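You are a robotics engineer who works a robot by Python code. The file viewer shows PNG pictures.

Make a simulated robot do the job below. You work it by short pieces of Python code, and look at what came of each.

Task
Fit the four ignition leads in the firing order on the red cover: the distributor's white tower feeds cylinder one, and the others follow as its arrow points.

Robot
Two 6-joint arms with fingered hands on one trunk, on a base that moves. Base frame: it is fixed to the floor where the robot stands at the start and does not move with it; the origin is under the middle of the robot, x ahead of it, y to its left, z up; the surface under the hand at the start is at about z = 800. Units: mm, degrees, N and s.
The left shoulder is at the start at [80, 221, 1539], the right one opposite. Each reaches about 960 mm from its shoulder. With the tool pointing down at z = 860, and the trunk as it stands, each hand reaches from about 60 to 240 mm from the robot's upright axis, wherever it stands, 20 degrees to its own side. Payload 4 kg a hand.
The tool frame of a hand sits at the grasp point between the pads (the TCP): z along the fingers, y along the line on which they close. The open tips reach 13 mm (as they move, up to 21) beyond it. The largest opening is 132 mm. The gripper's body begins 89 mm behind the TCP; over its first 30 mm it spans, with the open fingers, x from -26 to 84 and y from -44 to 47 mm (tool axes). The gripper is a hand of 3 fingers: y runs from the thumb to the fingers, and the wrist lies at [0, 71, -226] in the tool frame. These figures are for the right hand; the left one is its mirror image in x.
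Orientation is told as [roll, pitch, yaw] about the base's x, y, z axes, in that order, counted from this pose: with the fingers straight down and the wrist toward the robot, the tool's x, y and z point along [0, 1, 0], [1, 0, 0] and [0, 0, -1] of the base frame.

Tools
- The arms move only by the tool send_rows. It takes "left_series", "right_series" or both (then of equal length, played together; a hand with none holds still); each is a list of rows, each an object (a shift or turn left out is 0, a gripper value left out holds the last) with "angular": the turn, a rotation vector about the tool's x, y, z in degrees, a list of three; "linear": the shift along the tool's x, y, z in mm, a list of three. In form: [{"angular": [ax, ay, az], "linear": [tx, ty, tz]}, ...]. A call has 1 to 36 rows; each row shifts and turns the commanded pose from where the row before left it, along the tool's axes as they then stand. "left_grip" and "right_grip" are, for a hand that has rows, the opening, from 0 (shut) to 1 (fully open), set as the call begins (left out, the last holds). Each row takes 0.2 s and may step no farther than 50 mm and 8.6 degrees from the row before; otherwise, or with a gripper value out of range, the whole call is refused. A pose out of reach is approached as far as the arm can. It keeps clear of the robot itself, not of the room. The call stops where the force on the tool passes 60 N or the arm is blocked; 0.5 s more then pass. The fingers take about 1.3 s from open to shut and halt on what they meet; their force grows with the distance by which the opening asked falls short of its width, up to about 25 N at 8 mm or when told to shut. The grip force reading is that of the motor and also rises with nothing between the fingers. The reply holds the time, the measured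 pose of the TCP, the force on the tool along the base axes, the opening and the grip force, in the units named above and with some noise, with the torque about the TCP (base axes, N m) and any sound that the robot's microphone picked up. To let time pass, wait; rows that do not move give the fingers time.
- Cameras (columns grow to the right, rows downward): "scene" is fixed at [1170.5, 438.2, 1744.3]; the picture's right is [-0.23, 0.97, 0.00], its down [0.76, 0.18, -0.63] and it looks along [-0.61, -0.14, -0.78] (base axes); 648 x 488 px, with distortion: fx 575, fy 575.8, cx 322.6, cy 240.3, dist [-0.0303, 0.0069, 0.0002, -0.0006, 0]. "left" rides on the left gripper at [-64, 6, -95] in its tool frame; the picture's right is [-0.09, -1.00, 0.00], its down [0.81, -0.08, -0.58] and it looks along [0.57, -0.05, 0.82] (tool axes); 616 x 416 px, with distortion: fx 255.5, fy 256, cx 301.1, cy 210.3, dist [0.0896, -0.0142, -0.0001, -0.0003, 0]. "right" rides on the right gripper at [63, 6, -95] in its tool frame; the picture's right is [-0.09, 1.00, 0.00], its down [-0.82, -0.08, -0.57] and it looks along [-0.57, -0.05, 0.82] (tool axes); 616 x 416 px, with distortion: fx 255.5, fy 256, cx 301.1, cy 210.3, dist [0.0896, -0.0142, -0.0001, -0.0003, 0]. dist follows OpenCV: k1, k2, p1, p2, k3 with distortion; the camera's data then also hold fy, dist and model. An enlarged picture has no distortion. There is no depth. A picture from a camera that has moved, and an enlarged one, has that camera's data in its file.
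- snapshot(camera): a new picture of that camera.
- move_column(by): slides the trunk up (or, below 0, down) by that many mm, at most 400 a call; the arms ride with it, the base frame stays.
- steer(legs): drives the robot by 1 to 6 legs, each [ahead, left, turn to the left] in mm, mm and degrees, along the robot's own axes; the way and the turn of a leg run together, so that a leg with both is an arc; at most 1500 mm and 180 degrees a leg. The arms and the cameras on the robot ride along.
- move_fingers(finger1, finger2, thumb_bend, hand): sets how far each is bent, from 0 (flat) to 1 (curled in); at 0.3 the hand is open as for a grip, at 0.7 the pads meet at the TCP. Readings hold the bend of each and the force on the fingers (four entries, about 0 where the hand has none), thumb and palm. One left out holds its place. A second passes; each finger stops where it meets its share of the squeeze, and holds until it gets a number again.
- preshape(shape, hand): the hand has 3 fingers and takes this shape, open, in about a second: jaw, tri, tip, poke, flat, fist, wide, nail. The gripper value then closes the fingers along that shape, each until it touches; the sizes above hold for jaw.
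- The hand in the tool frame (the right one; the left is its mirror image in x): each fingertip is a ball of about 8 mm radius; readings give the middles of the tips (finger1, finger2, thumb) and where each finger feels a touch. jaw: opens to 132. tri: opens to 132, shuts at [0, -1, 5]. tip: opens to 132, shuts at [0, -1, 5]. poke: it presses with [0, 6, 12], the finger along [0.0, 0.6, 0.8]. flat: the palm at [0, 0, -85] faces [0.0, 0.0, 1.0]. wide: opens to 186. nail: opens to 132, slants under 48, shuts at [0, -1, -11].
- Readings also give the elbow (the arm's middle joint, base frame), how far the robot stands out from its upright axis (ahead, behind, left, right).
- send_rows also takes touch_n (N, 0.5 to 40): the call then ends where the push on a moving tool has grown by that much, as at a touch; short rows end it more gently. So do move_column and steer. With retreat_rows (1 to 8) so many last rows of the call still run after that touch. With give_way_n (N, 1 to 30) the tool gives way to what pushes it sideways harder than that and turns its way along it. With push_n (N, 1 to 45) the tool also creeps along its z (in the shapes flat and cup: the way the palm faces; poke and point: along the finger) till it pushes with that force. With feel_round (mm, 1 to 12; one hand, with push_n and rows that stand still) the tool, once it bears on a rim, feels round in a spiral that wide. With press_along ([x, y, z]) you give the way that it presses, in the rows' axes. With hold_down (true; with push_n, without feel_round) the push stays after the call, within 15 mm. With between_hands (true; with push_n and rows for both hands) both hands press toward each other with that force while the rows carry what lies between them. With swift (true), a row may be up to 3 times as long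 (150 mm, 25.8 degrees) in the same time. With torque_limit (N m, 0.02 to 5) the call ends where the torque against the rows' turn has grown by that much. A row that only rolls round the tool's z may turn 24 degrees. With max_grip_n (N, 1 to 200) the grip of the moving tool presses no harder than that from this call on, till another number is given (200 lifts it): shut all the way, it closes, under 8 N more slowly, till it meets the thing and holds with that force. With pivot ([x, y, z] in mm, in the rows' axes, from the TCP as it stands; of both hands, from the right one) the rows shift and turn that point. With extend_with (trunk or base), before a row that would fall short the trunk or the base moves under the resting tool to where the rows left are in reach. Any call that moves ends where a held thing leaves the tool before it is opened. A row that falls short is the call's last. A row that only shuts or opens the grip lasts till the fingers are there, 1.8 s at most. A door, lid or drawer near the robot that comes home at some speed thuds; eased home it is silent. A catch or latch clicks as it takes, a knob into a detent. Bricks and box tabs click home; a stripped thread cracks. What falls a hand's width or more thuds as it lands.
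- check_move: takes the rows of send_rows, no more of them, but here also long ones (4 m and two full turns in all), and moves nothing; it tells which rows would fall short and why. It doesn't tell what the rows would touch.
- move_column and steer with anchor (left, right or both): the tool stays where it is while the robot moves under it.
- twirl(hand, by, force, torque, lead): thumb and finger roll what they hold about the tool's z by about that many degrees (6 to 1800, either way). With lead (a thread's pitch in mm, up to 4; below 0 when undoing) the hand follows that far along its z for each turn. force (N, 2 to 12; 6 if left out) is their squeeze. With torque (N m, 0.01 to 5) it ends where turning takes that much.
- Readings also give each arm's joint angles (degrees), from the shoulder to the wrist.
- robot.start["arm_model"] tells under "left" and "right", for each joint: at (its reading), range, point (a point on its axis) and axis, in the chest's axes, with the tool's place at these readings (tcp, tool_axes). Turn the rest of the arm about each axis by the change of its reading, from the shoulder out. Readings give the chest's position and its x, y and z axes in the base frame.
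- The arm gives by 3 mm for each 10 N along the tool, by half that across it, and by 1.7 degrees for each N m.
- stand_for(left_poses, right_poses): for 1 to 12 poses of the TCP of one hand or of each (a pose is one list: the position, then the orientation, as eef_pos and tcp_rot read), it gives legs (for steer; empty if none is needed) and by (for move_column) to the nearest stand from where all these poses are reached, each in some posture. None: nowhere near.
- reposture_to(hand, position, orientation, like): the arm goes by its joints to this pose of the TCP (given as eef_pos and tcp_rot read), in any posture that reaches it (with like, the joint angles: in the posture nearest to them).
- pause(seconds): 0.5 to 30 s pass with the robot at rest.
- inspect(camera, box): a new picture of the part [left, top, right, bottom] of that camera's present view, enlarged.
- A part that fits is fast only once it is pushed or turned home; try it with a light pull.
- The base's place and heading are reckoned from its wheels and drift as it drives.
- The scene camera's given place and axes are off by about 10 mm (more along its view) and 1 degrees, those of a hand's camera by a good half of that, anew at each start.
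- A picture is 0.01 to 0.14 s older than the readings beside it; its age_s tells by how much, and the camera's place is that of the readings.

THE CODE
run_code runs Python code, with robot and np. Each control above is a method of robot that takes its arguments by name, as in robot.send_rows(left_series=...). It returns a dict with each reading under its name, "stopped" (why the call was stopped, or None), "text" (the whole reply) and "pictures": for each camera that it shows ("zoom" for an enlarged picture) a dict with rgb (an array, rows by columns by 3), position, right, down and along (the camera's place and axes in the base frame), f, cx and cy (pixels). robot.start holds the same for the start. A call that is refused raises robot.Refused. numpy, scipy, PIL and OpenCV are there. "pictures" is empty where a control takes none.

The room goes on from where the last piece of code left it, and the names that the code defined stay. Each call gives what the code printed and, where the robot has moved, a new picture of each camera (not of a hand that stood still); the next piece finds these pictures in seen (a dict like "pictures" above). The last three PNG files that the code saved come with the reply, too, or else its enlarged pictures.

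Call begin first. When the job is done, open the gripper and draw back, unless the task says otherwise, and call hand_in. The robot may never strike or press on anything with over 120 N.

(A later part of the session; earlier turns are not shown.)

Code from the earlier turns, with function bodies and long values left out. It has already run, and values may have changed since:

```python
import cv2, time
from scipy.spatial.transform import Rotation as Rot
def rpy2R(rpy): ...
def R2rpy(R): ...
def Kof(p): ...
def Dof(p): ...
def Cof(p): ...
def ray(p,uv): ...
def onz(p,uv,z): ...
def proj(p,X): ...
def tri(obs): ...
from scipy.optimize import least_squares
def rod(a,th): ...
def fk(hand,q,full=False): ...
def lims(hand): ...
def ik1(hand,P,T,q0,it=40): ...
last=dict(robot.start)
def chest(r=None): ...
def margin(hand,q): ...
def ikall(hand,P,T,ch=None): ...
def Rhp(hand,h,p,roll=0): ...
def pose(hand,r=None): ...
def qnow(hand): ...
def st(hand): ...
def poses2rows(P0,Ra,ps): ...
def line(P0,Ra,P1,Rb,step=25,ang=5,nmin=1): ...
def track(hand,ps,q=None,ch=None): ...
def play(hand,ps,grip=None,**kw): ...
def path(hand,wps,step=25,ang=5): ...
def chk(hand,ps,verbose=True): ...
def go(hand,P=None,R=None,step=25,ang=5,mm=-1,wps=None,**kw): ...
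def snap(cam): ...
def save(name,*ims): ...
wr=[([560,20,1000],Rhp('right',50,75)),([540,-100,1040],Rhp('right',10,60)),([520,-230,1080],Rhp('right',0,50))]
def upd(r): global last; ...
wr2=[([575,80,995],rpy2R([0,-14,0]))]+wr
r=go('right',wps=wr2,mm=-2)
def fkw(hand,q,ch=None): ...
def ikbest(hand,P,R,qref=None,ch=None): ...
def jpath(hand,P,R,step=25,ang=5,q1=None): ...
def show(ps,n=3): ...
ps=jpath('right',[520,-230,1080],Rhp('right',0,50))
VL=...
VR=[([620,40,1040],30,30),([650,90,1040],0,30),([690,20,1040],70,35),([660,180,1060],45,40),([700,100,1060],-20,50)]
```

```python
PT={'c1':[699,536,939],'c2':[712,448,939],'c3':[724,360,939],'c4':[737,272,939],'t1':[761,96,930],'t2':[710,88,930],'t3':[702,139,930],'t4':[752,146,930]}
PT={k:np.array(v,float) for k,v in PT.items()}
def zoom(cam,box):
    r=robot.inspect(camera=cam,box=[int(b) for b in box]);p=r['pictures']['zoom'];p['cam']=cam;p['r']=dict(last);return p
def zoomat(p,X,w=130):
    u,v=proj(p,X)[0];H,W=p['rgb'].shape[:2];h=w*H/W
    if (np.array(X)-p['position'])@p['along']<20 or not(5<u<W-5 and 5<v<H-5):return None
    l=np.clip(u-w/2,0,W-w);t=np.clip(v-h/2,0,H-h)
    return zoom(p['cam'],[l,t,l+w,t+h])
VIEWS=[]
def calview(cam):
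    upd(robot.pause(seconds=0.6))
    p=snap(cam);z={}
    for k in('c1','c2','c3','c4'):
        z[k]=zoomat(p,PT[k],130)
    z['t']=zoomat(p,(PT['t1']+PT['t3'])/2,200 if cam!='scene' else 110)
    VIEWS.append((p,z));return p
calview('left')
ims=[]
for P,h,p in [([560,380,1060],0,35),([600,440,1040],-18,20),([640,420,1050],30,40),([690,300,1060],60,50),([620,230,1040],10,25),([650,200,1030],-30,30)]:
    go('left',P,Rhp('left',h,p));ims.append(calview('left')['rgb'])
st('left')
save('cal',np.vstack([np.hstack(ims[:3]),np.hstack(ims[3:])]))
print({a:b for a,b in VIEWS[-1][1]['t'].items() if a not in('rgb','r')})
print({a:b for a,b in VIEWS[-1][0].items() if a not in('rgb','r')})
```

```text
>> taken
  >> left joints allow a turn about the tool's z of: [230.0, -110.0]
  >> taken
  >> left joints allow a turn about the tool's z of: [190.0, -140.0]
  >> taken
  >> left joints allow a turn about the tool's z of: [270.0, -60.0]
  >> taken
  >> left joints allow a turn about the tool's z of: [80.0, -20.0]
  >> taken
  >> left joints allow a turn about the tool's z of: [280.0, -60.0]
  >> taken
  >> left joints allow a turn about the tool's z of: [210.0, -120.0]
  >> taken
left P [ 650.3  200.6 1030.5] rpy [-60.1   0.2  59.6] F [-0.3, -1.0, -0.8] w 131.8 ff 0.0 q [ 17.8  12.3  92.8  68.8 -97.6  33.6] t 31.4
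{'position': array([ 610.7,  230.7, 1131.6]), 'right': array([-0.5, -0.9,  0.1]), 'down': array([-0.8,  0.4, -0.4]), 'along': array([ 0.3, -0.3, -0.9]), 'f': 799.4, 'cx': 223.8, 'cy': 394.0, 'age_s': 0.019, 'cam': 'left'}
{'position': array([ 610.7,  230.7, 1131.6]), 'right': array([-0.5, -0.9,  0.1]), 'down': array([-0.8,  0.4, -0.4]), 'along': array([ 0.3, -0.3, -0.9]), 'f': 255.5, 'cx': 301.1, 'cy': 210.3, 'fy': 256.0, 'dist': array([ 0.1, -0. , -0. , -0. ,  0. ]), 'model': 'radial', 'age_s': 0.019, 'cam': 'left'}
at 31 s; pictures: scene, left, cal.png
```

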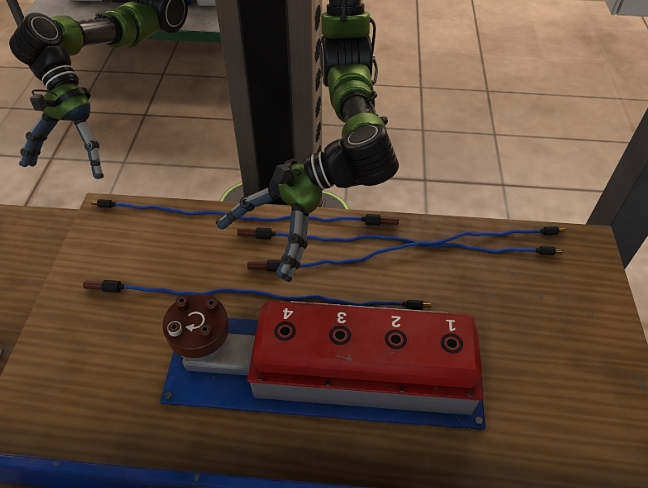

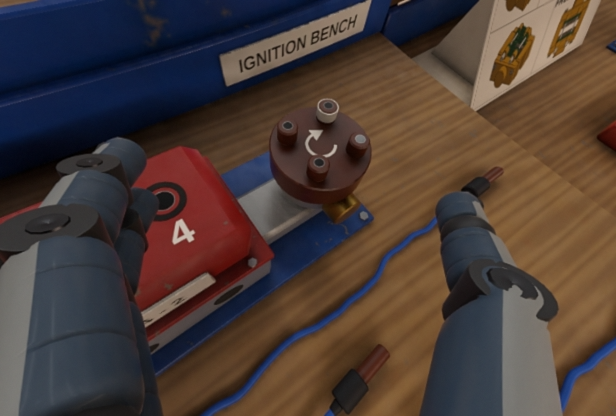

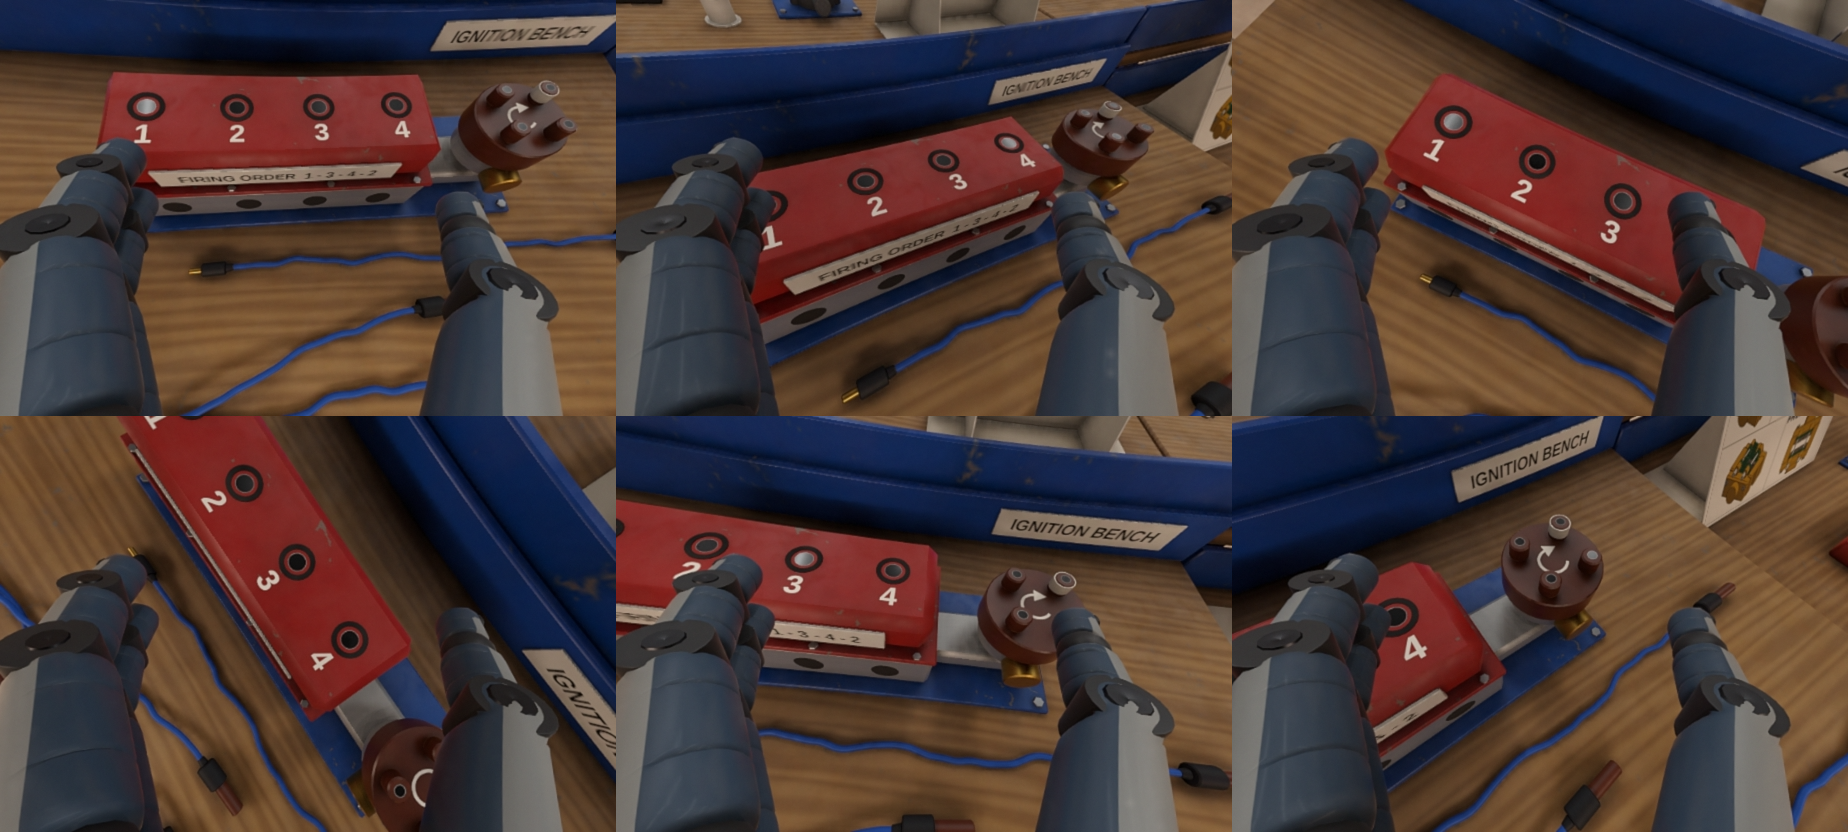

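```python
def upd(r):
    global last
    last={**last,**{k:v for k,v in r.items() if k!='pictures'}}
    if r.get('stopped'): print('STOPPED:',r['stopped'])
    known=('time','left_','right_','trunk travel','robot x','stands out','chest ','taken','left joints allow','right joints allow')
    for l in r.get('text','').split('\n'):
        if l.strip() and not l.startswith(known): print('  >>',l)
    return r
go('left',[520,520,1060],Rhp('left',20,35))
calview('scene')
ims=[]
go('right',[540,-150,1050],Rhp('right',10,40))
for P,h,p in [([620,40,1040],30,30),([650,90,1040],0,30),([690,20,1030],62,30),([660,180,1060],45,40),([700,120,1060],-20,50),([600,150,1020],20,10)]:
    go('right',P,Rhp('right',h,p));ims.append(calview('right')['rgb'])
st('right')
save('cal',np.vstack([np.hstack(ims[:3]),np.hstack(ims[3:])]))
```

```text
right P [ 598.3  149.6 1023.2] rpy [ 79.9   0.  -70.4] F [0.1, 0.1, -0.2] w 131.9 ff 0.0 q [-34.5   3.1  90.9  65.4 -28.1  30.2] t 56.8
at 57 s; pictures: scene, right, left, cal.png
```

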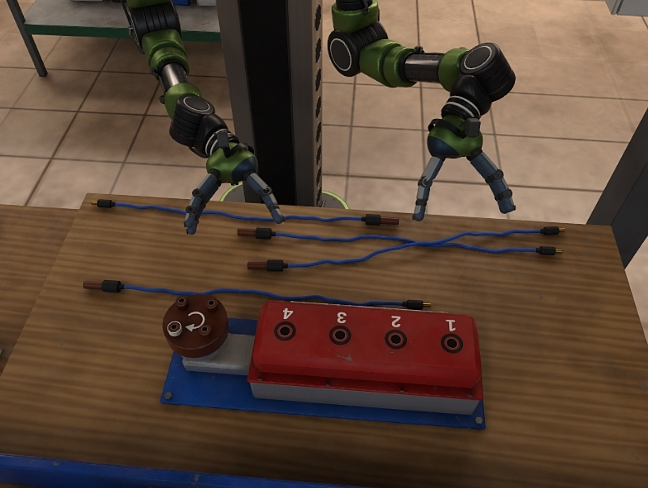

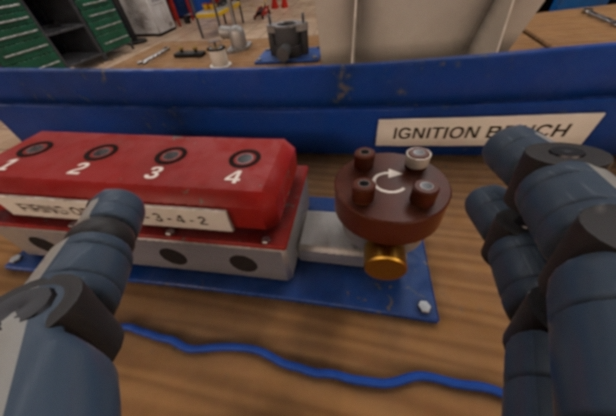

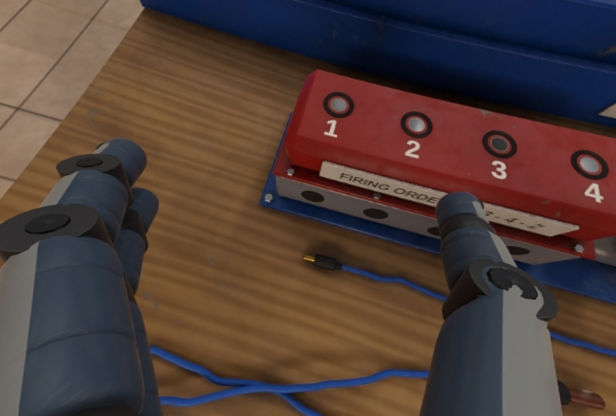

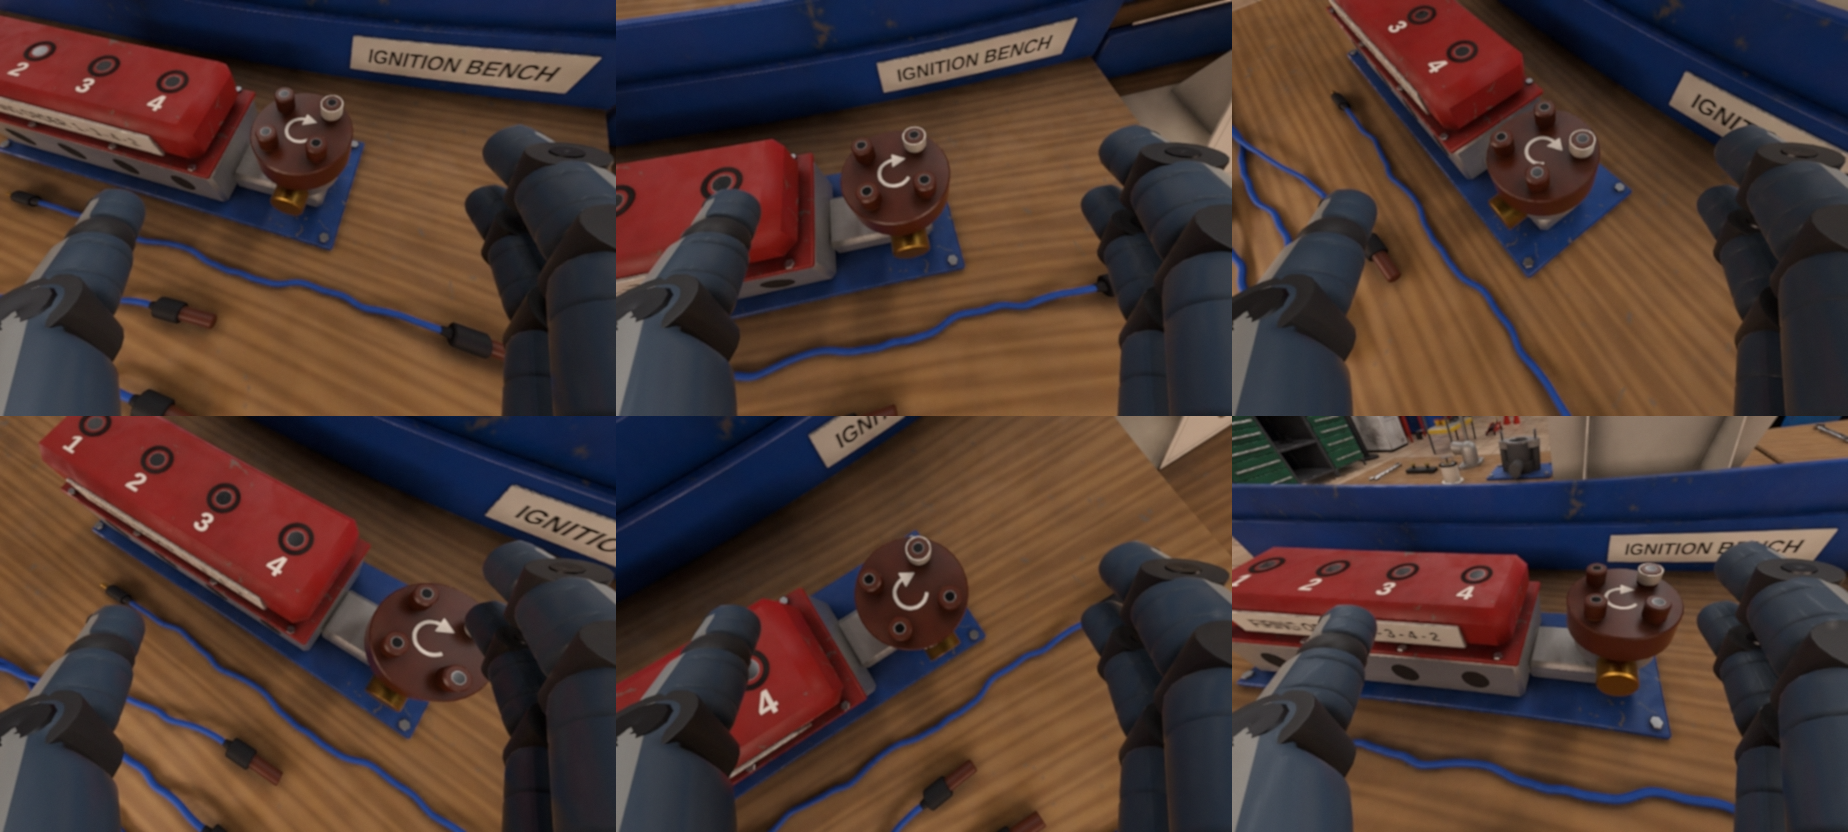

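```python
def rect(p,X,half=30,res=0.2,e1=np.array([0,-1.,0]),e2=np.array([-1.,0,0])):
    n=int(2*half/res);g=(np.arange(n)-(n-1)/2)*res
    A,B=np.meshgrid(g,g);W=np.array(X)+A[...,None]*e1+B[...,None]*e2
    uv=proj(p,W.reshape(-1,3)).reshape(n,n,2).astype(np.float32)
    return cv2.remap(np.ascontiguousarray(p['rgb']),uv[...,0],uv[...,1],cv2.INTER_LINEAR),W
def chroma(im):
    im=im.astype(np.float32);return (im[...,0]-im[...,2])/(im.sum(2)+15)
def findhole(p,X,kind,half=None):
    res=0.2;half=half or (36 if kind=='c' else 22)
    im,W=rect(p,X,half,res);c=chroma(im)
    Rr=19 if kind=='c' else 7.5
    g=np.arange(-int(Rr/res),int(Rr/res)+1)*res;rr=np.hypot(*np.meshgrid(g,g))
    if kind=='c': T=((rr>8.0)&(rr<10.5))|(rr>15.5)
    else: T=rr>4.7
    T=cv2.GaussianBlur(T.astype(np.float32),(0,0),2);M=(rr<=Rr).astype(np.float32)
    T=(T-(T*M).sum()/M.sum())*M
    num=cv2.filter2D(c,-1,T);m1=cv2.filter2D(c,-1,M/M.sum());m2=cv2.filter2D(c*c,-1,M/M.sum())
    s=num/np.sqrt((np.maximum(m2-m1*m1,0)+1e-4)*M.sum()*(T*T).sum())
    b=len(g)//2;s[:b]=-1;s[-b:]=-1;s[:,:b]=-1;s[:,-b:]=-1
    i,j=np.unravel_index(s.argmax(),s.shape)
    vis=im.copy();cv2.circle(vis,(int(j),int(i)),int((15.5 if kind=='c' else 4.7)/res),(0,255,0),1)
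    return W[i,j],s[i,j],vis
OBS=[];tiles=[]
for vi,(p,z) in enumerate(VIEWS):
    row=[]
    for k in PT:
        zz=z['t'] if k[0]=='t' else z[k]
        if zz is None: row.append(np.zeros((110,110,3),np.uint8));continue
        X,sc,vis=findhole(zz,PT[k],k[0])
        vis=cv2.resize(vis,(110,110),interpolation=cv2.INTER_AREA);cv2.putText(vis,'%d %.2f'%(vi,sc),(2,12),0,0.4,(255,255,0))
        row.append(vis);OBS.append(dict(v=vi,k=k,p=zz,uv=proj(zz,X)[0],sc=sc,X=X))
    tiles.append(np.vstack(row))
save('det',np.hstack(tiles))
```

```text
at 57 s; pictures: det.png
```

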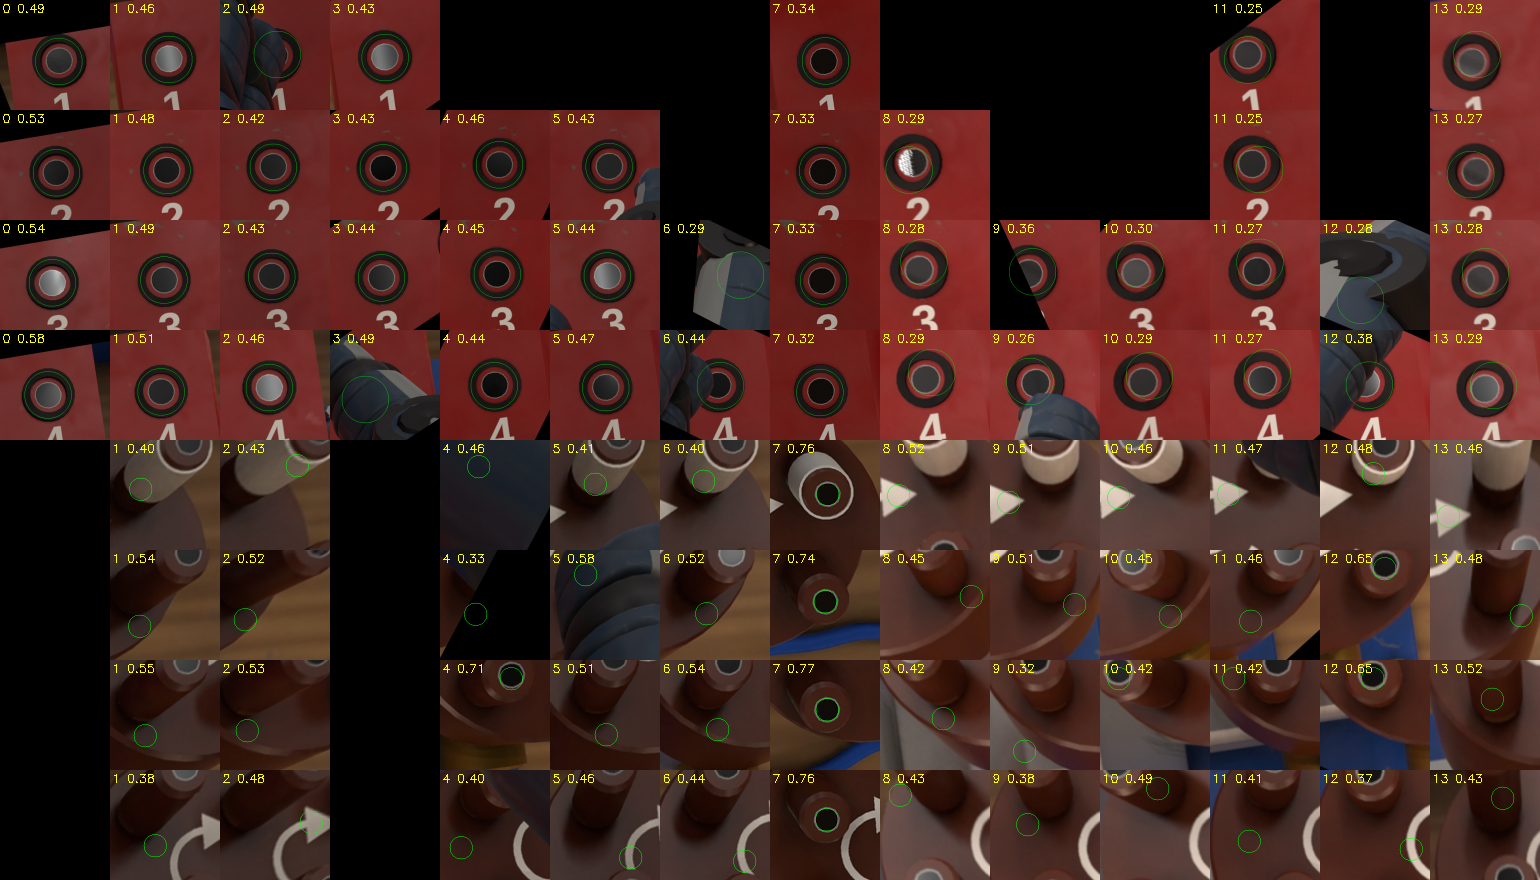

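```python
for k in('t1','t2','t3','t4'):
    o=[o for o in OBS if o['v']==7 and o['k']==k][0];PT[k]=onz(o['p'],o['uv'],948)
def findhole(p,X,kind,half=None):
    res=0.2;half=half or (36 if kind=='c' else 22)
    im,W=rect(p,X,half,res);c=chroma(im)
    Rr=21 if kind=='c' else 7.5
    g=np.arange(-int(Rr/res),int(Rr/res)+1)*res;rr=np.hypot(*np.meshgrid(g,g))
    if kind=='c': T=((rr>9.0)&(rr<12))|(rr>18)
    else: T=rr>5
    T=cv2.GaussianBlur(T.astype(np.float32),(0,0),2);M=(rr<=Rr).astype(np.float32)
    T=(T-(T*M).sum()/M.sum())*M
    num=cv2.filter2D(c,-1,T);m1=cv2.filter2D(c,-1,M/M.sum());m2=cv2.filter2D(c*c,-1,M/M.sum())
    s=num/np.sqrt((np.maximum(m2-m1*m1,0)+1e-4)*M.sum()*(T*T).sum())
    b=len(g)//2;s[:b]=-1;s[-b:]=-1;s[:,:b]=-1;s[:,-b:]=-1
    i,j=np.unravel_index(s.argmax(),s.shape)
    vis=im.copy();cv2.circle(vis,(int(j),int(i)),int((18 if kind=='c' else 5)/res),(0,255,0),2 if kind=='c' else 1)
    return W[i,j],s[i,j],vis
def detect_all():
    global OBS
    OBS=[];tiles=[]
    for vi,(p,z) in enumerate(VIEWS):
        row=[]
        for k in PT:
            zz=z['t'] if k[0]=='t' else z[k]
            if zz is None: row.append(np.zeros((110,110,3),np.uint8));continue
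            X,sc,vis=findhole(zz,PT[k],k[0])
            vis=cv2.resize(vis,(110,110),interpolation=cv2.INTER_AREA);cv2.putText(vis,'%d %.2f'%(vi,sc),(2,12),0,0.4,(255,255,0))
            row.append(vis);OBS.append(dict(v=vi,k=k,p=zz,uv=proj(zz,X)[0],sc=sc,X=X))
        tiles.append(np.vstack(row))
    save('det',np.hstack(tiles))
detect_all()
```

```text
at 57 s; pictures: det.png
```

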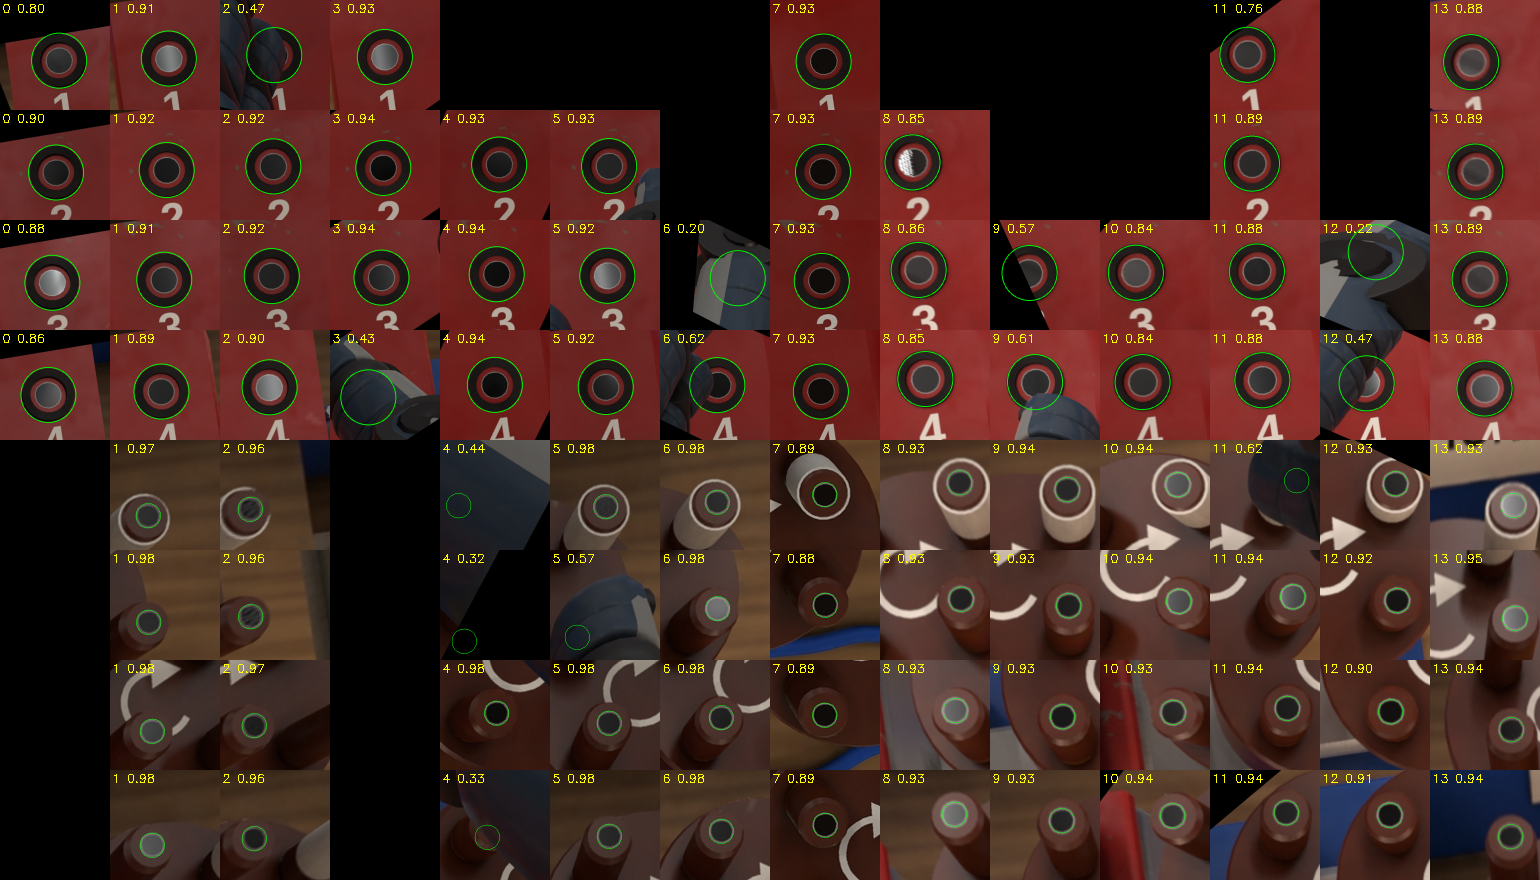

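```python
CAL={c:np.zeros(7) for c in('left','right','scene')}
def corr(p,cal=None):
    c=(cal or CAL)[p['cam']];C=Cof(p);q=dict(p)
    q['position']=np.array(p['position'])+C@c[:3];C2=C@Rot.from_rotvec(np.radians(c[3:6])).as_matrix()
    q['right'],q['down'],q['along']=C2.T
    q['f']=p['f']*(1+c[6]/100);q['fy']=p.get('fy',p['f'])*(1+c[6]/100);q['raw']=p
    return q
good=[o for o in OBS if o['sc']>0.75]
keys=list(PT)
def unpack(x):
    return {c:x[7*i:7*i+7] for i,c in enumerate(('left','right','scene'))},{k:x[21+3*i:24+3*i] for i,k in enumerate(keys)}
def res(x,prior=True,fs=0.5):
    cal,pt=unpack(x);e=[]
    for o in good:
        q=corr(o['p'],cal);X=pt[o['k']];d=np.linalg.norm(X-q['position'])
        e+=list((proj(q,X)[0]-o['uv'])/q['f']*d/(0.4 if prior else 1))
    if prior:
        for c in cal: e+=list(cal[c]/(np.array([4,4,4,.6,.6,.6,fs])*(2 if c=='scene' else 1)))
    return np.array(e)
x0=np.r_[np.zeros(21),np.concatenate([PT[k] for k in keys])]
for fs in(0.01,1):
    s=least_squares(res,x0,kwargs=dict(fs=fs));cal,pt=unpack(s.x)
    e=res(s.x,False).reshape(-1,2);print('rms mm',np.sqrt((e**2).mean()))
    with np.printoptions(precision=2):
        print(cal);print(pt)
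        for v in range(len(VIEWS)): print(v,e[[o['v']==v for o in good]].mean(0),end='; ')
        print()
```

```text
rms mm 0.6978418381934056
{'left': array([-0.25,  1.66, -0.86,  0.13,  0.21, -0.2 , -0.  ]), 'right': array([-0.95,  0.51, 12.91,  0.02,  0.12,  0.01,  0.  ]), 'scene': array([ -0.13,   2.99, -11.6 ,  -0.06,  -0.19,   0.05,  -0.  ])}
{'c1': array([698.68, 537.43, 934.08]), 'c2': array([712.12, 448.67, 934.38]), 'c3': array([724.81, 360.14, 934.88]), 'c4': array([737.75, 271.59, 934.97]), 't1': array([773.99,  95.26, 939.92]), 't2': array([723.73,  88.11, 940.06]), 't3': array([716.5 , 138.28, 940.17]), 't4': array([766.61, 145.63, 939.93])}
0 [0.98 0.13]; 1 [-0.15 -0.84]; 2 [-0.32  1.2 ]; 3 [ 0.48 -0.07]; 4 [-1.03 -0.84]; 5 [0.11 0.37]; 6 [ 0.23 -0.21]; 7 [-0.  0.]; 8 [-1.09  0.68]; 9 [-0.73  0.22]; 10 [0.72 0.48]; 11 [0.38 0.31]; 12 [ 0.33 -0.24]; 13 [ 0.3  -1.23]; 
rms mm 0.6806666202701892
{'left': array([-0.16,  1.47, -1.03,  0.11,  0.18, -0.19, -0.03]), 'right': array([ 0.47,  1.22,  5.98,  0.21, -0.21,  0.02,  2.88]), 'scene': array([-0.56,  4.16, -2.39,  0.02, -0.16,  0.04, -1.06])}
{'c1': array([698.78, 537.46, 934.4 ]), 'c2': array([712.17, 448.71, 934.65]), 'c3': array([724.85, 360.18, 935.01]), 'c4': array([737.76, 271.62, 935.13]), 't1': array([774.07,  95.27, 939.99]), 't2': array([723.83,  87.97, 940.11]), 't3': array([716.56, 138.24, 940.3 ]), 't4': array([766.66, 145.65, 940.05])}
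0 [0.92 0.13]; 1 [-0.14 -0.85]; 2 [-0.34  1.18]; 3 [ 0.5 -0.1]; 4 [-0.99 -0.79]; 5 [0.13 0.38]; 6 [ 0.22 -0.17]; 7 [-0.  0.]; 8 [-1.01  0.72]; 9 [-0.73  0.25]; 10 [0.69 0.44]; 11 [0.38 0.33]; 12 [ 0.22 -0.2 ]; 13 [ 0.3  -1.28];
at 57 s; pictures: none, as the robot has not moved
```

```python
s=least_squares(res,x0,kwargs=dict(fs=0.01));cal,pt=unpack(s.x);CAL={k:v.copy() for k,v in cal.items()};PT={k:v.copy() for k,v in pt.items()}
def grip(hand,g,n=1,**kw):
    return upd(robot.send_rows(**{hand+'_series':[{}]*n,hand+'_grip':g},**kw))
A=[]
for i in range(8):
    r=robot.snapshot(camera='right');A.append(np.r_[r['pictures']['right']['position'],np.array(r['pictures']['right']['along'])*57.3])
with np.printoptions(precision=2): print(np.array(A))
A=[]
for i in range(5):
    upd(robot.pause(seconds=0.5));A.append(np.r_[last['right_eef_pos'],last['right_tcp_rot'],last['right_force']])
print(np.array(A))
go('right',[560,150,1040],Rhp('right',10,20))
ims=[]
for shape in('jaw','tri','tip'):
    upd(robot.preshape(shape=shape,hand='right'))
    for g in(0.4,0.17):
        grip('right',g);print(shape,g,last['right_grip_width'],last['right_fingertips'],last['right_bend'])
    sc=snap('scene');ims.append(np.vstack([zoomat(sc,last['right_eef_pos']+np.array([-40,0,20]),150)['rgb'][:,:616],snap('right')['rgb']]))
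save('shapes',*ims)
```

```text
[[ 524.    117.4  1099.6    37.04   16.36  -40.53]
 [ 524.    117.4  1099.6    37.04   16.36  -40.53]
 [ 524.    117.4  1099.6    37.04   16.36  -40.53]
 [ 524.    117.4  1099.6    37.04   16.36  -40.53]
 [ 524.    117.4  1099.6    37.04   16.36  -40.53]
 [ 524.    117.4  1099.6    37.04   16.36  -40.53]
 [ 524.    117.4  1099.6    37.04   16.36  -40.53]
 [ 524.    117.4  1099.6    37.04   16.36  -40.53]]
[[ 598.3  149.7 1023.2   79.9    0.   -70.4    0.5    0.1    0.1]
 [ 598.3  149.7 1023.2   79.9    0.   -70.4   -0.1   -0.2    0.1]
 [ 598.3  149.7 1023.2   79.9    0.   -70.4   -0.4    1.3   -0.3]
 [ 598.3  149.7 1023.2   79.9    0.   -70.4   -0.7   -0.2    0.5]
 [ 598.3  149.7 1023.2   79.9    0.   -70.4    1.4   -0.2    0.6]]
jaw 0.4 52.4 [[12.2, 35.1, 4.8], [-12.0, 33.6, 5.7], [0.1, -35.7, 3.9]] [0.54, 0.54, 0.54]
jaw 0.17 21.2 [[11.7, 18.9, 4.7], [-12.1, 19.1, 5.2], [0.4, -20.2, 5.5]] [0.63, 0.63, 0.64]
tri 0.4 52.7 [[13.3, 34.8, 4.5], [-12.0, 34.3, 5.2], [0.4, -35.4, 3.8]] [0.54, 0.54, 0.54]
tri 0.17 20.1 [[11.5, 17.4, 4.9], [-11.9, 18.2, 4.4], [-0.3, -19.9, 4.1]] [0.64, 0.64, 0.64]
tip 0.4 50.5 [[12.1, 33.3, 5.9], [-12.0, 34.1, 6.5], [-0.2, -34.9, 4.0]] [0.54, 0.54, 0.54]
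tip 0.17 21.1 [[11.4, 18.4, 5.6], [-12.4, 18.3, 5.1], [0.2, -19.2, 4.4]] [0.64, 0.64, 0.64]
at 74 s; pictures: scene, right, shapes.png
```

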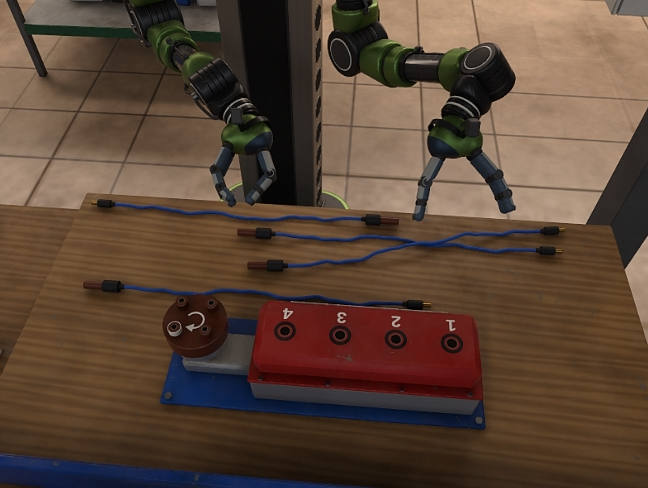

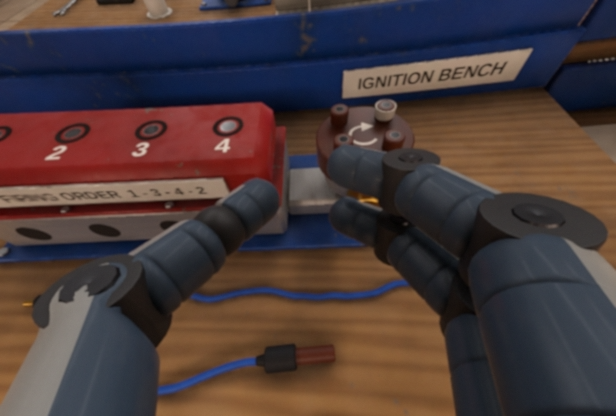

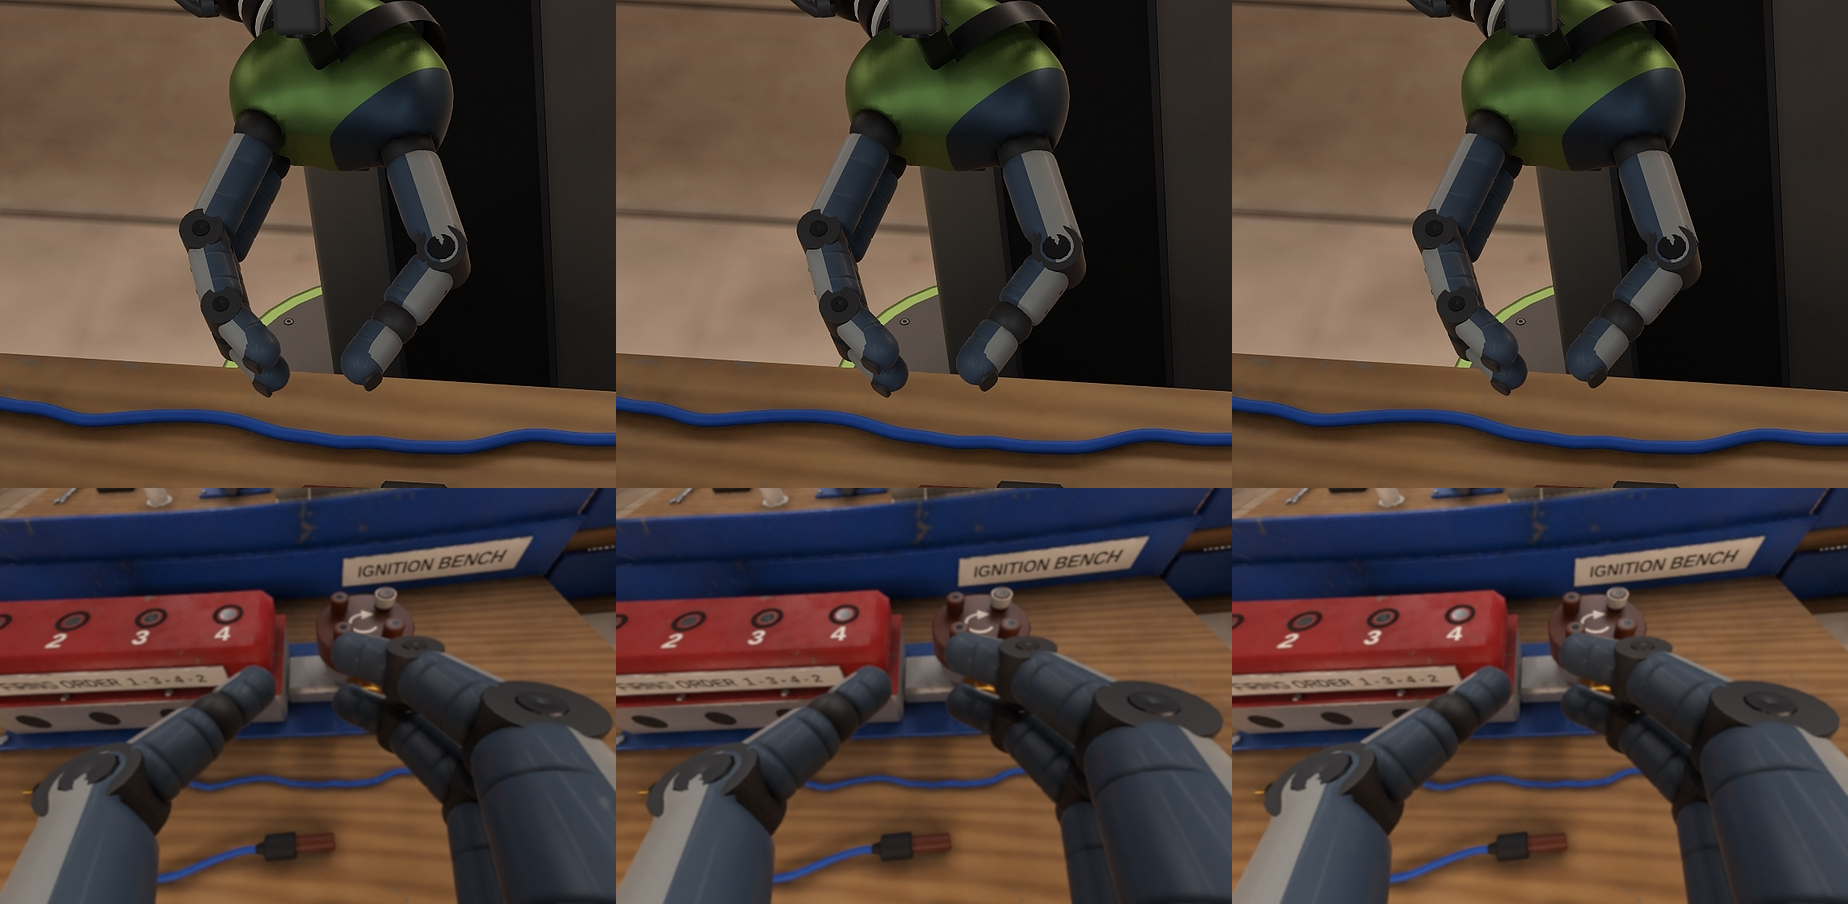

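```python
upd(robot.preshape(shape='jaw',hand='right'))
go('right',[560,170,930],Rhp('right',8,50))
upd(robot.pause(seconds=0.5))
R1=snap('right');st('right')
Z1=zoomat(R1,[530,175,820],200)
go('left',[560,490,930],Rhp('left',8,50))
upd(robot.pause(seconds=0.5))
L1=snap('left');Z2=zoomat(L1,[555,475,820],200)
save('z',Z1,Z2)
```

```text
right P [562.6 169.4 930.5] rpy [ 40.2   0.3 -81.9] F [-1.0, 0.2, -1.0] w 131.5 ff 0.0 q [-40.7  11.6  87.2  21.8 -48.1 100.5] t 77.1
at 79 s; pictures: scene, right, left, z.png
```

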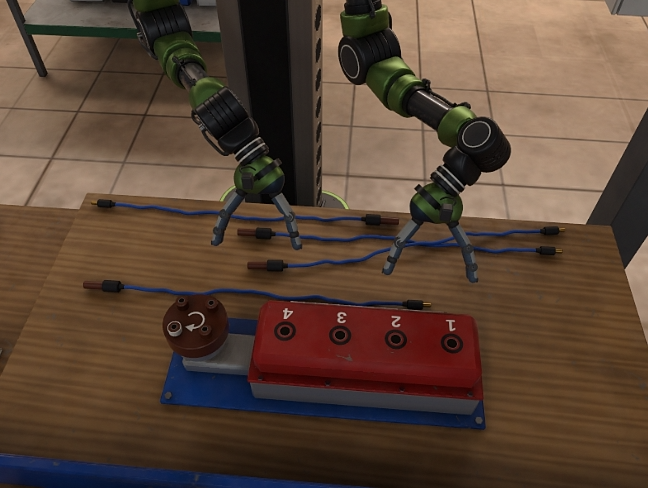

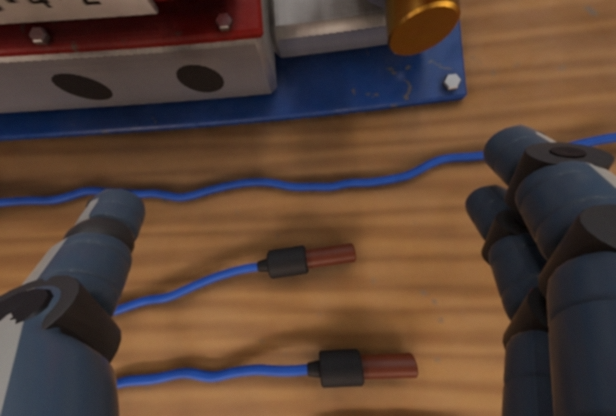

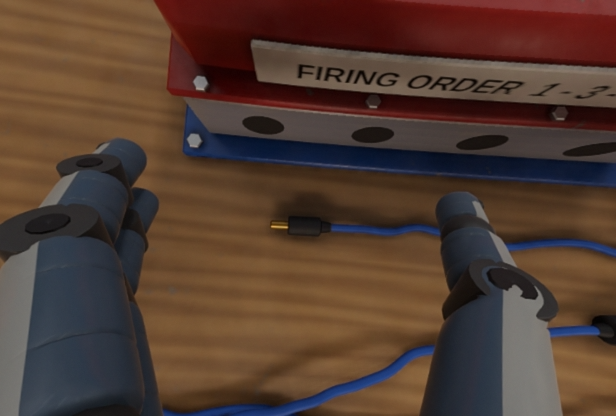

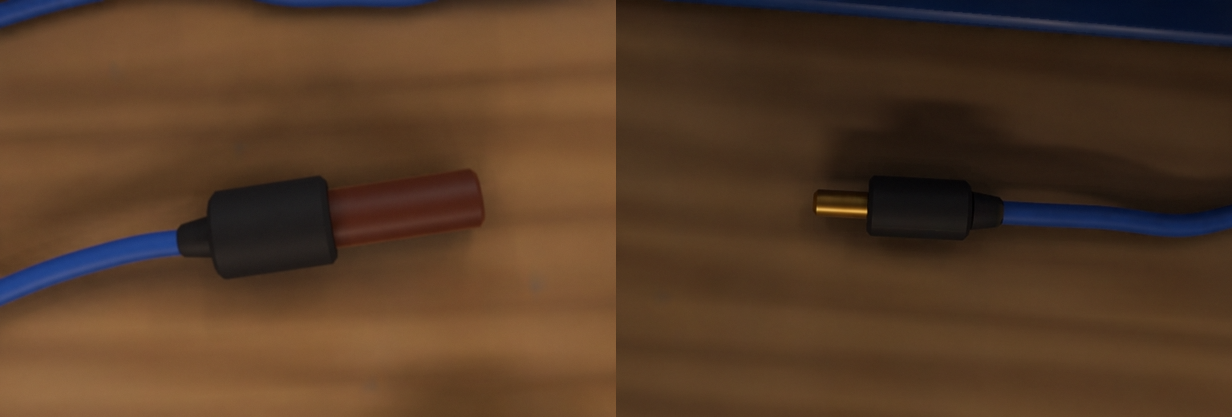

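```python
SC=snap('scene')
Z3=zoomat(SC,[530,175,815],108);Z4=zoomat(SC,[555,475,815],108)
save('z',Z3,Z4)
for z in(811,815):
    a=[onz(corr(Z1),uv,z) for uv in[(179,243),(210,236),(332,219),(482,197),(268,184),(280,272),(400,180),(408,237)]]
    print(np.array(a),[round(np.linalg.norm(a[i]-a[j]),1) for i,j in[(0,1),(1,2),(2,3),(4,5),(6,7)]])
    a=[onz(corr(Z2),uv,z) for uv in[(387,212),(355,210),(252,206),(198,203),(303,178),(301,239),(225,190),(224,218)]]
    print(np.array(a),[round(np.linalg.norm(a[i]-a[j]),1) for i,j in[(0,1),(1,2),(2,3),(4,5),(6,7)]])
```

```text
[[519.8 211.1 811. ]
 [522.4 202.7 811. ]
 [529.5 169.9 811. ]
 [538.4 130.2 811. ]
 [537.5 188.  811. ]
 [514.3 182.9 811. ]
 [541.3 152.3 811. ]
 [526.3 149.3 811. ]] [np.float64(8.7), np.float64(33.6), np.float64(40.7), np.float64(23.7), np.float64(15.3)]
[[558.5 451.5 811. ]
 [557.1 460.9 811. ]
 [551.9 490.6 811. ]
 [549.5 506.1 811. ]
 [563.1 477.8 811. ]
 [545.5 474.7 811. ]
 [554.8 499.3 811. ]
 [546.8 497.8 811. ]] [np.float64(9.5), np.float64(30.2), np.float64(15.7), np.float64(17.8), np.float64(8.1)]
[[520.4 210.2 815. ]
 [522.9 202.  815. ]
 [529.9 169.8 815. ]
 [538.6 130.8 815. ]
 [537.8 187.5 815. ]
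 [515.  182.6 815. ]
 [541.4 152.5 815. ]
 [526.8 149.5 815. ]] [np.float64(8.6), np.float64(33.0), np.float64(39.9), np.float64(23.3), np.float64(15.0)]
[[558.3 452.2 815. ]
 [556.9 461.4 815. ]
 [551.8 490.7 815. ]
 [549.4 505.9 815. ]
 [562.8 478.1 815. ]
 [545.5 475.  815. ]
 [554.6 499.2 815. ]
 [546.8 497.7 815. ]] [np.float64(9.3), np.float64(29.7), np.float64(15.4), np.float64(17.5), np.float64(8.0)]
at 79 s; pictures: z.png
```

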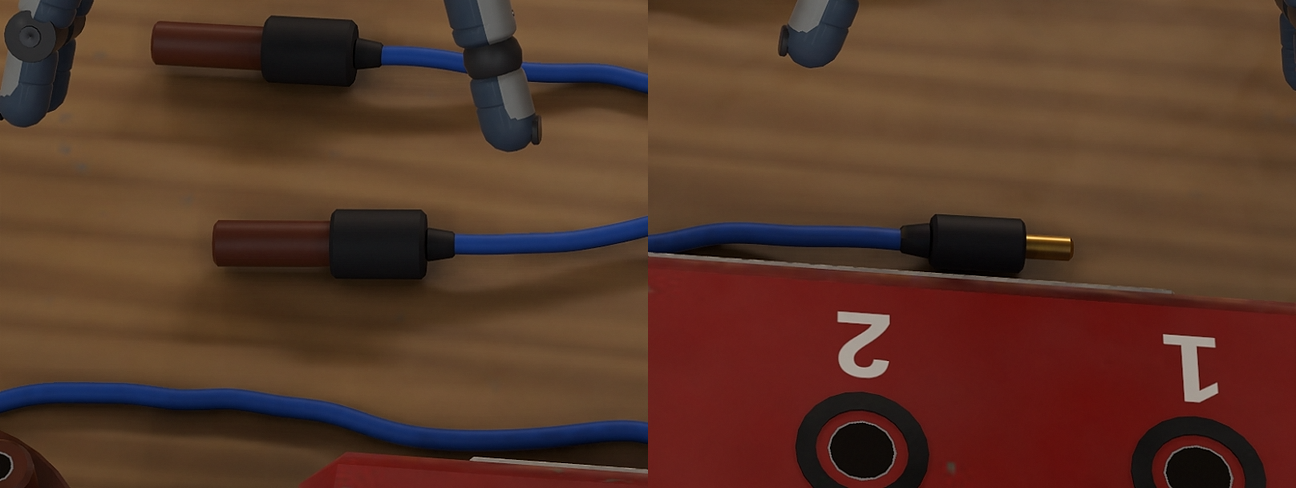

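```python
for a,b in[((179,243),(454,244)),((332,219),(331,243)),((482,197),(213,243))]:
    print(tri([(corr(Z1),a),(corr(Z3),b)]))
for a,b in[((387,212),(902-648,239)),((252,206),(1025-648,246)),((198,203),(1073-648,249))]:
    print(tri([(corr(Z2),a),(corr(Z4),b)]))
ZA=zoom('scene',[60,170,330,330]);ZB=zoom('scene',[330,170,600,330])
save('z',ZA,ZB)
```

```text
(array([520. , 211.1, 806.6]), array([1.2, 1.2]))
(array([529.2, 169.6, 805.9]), array([0.6, 0.6]))
(array([537.9, 129.5, 804.9]), array([0.2, 0.2]))
(array([558.9, 450.9, 806. ]), array([0.3, 0.3]))
(array([552.1, 490.5, 805.1]), array([0.1, 0.1]))
(array([549.6, 506.1, 804.9]), array([0.4, 0.4]))
at 79 s; pictures: z.png
```

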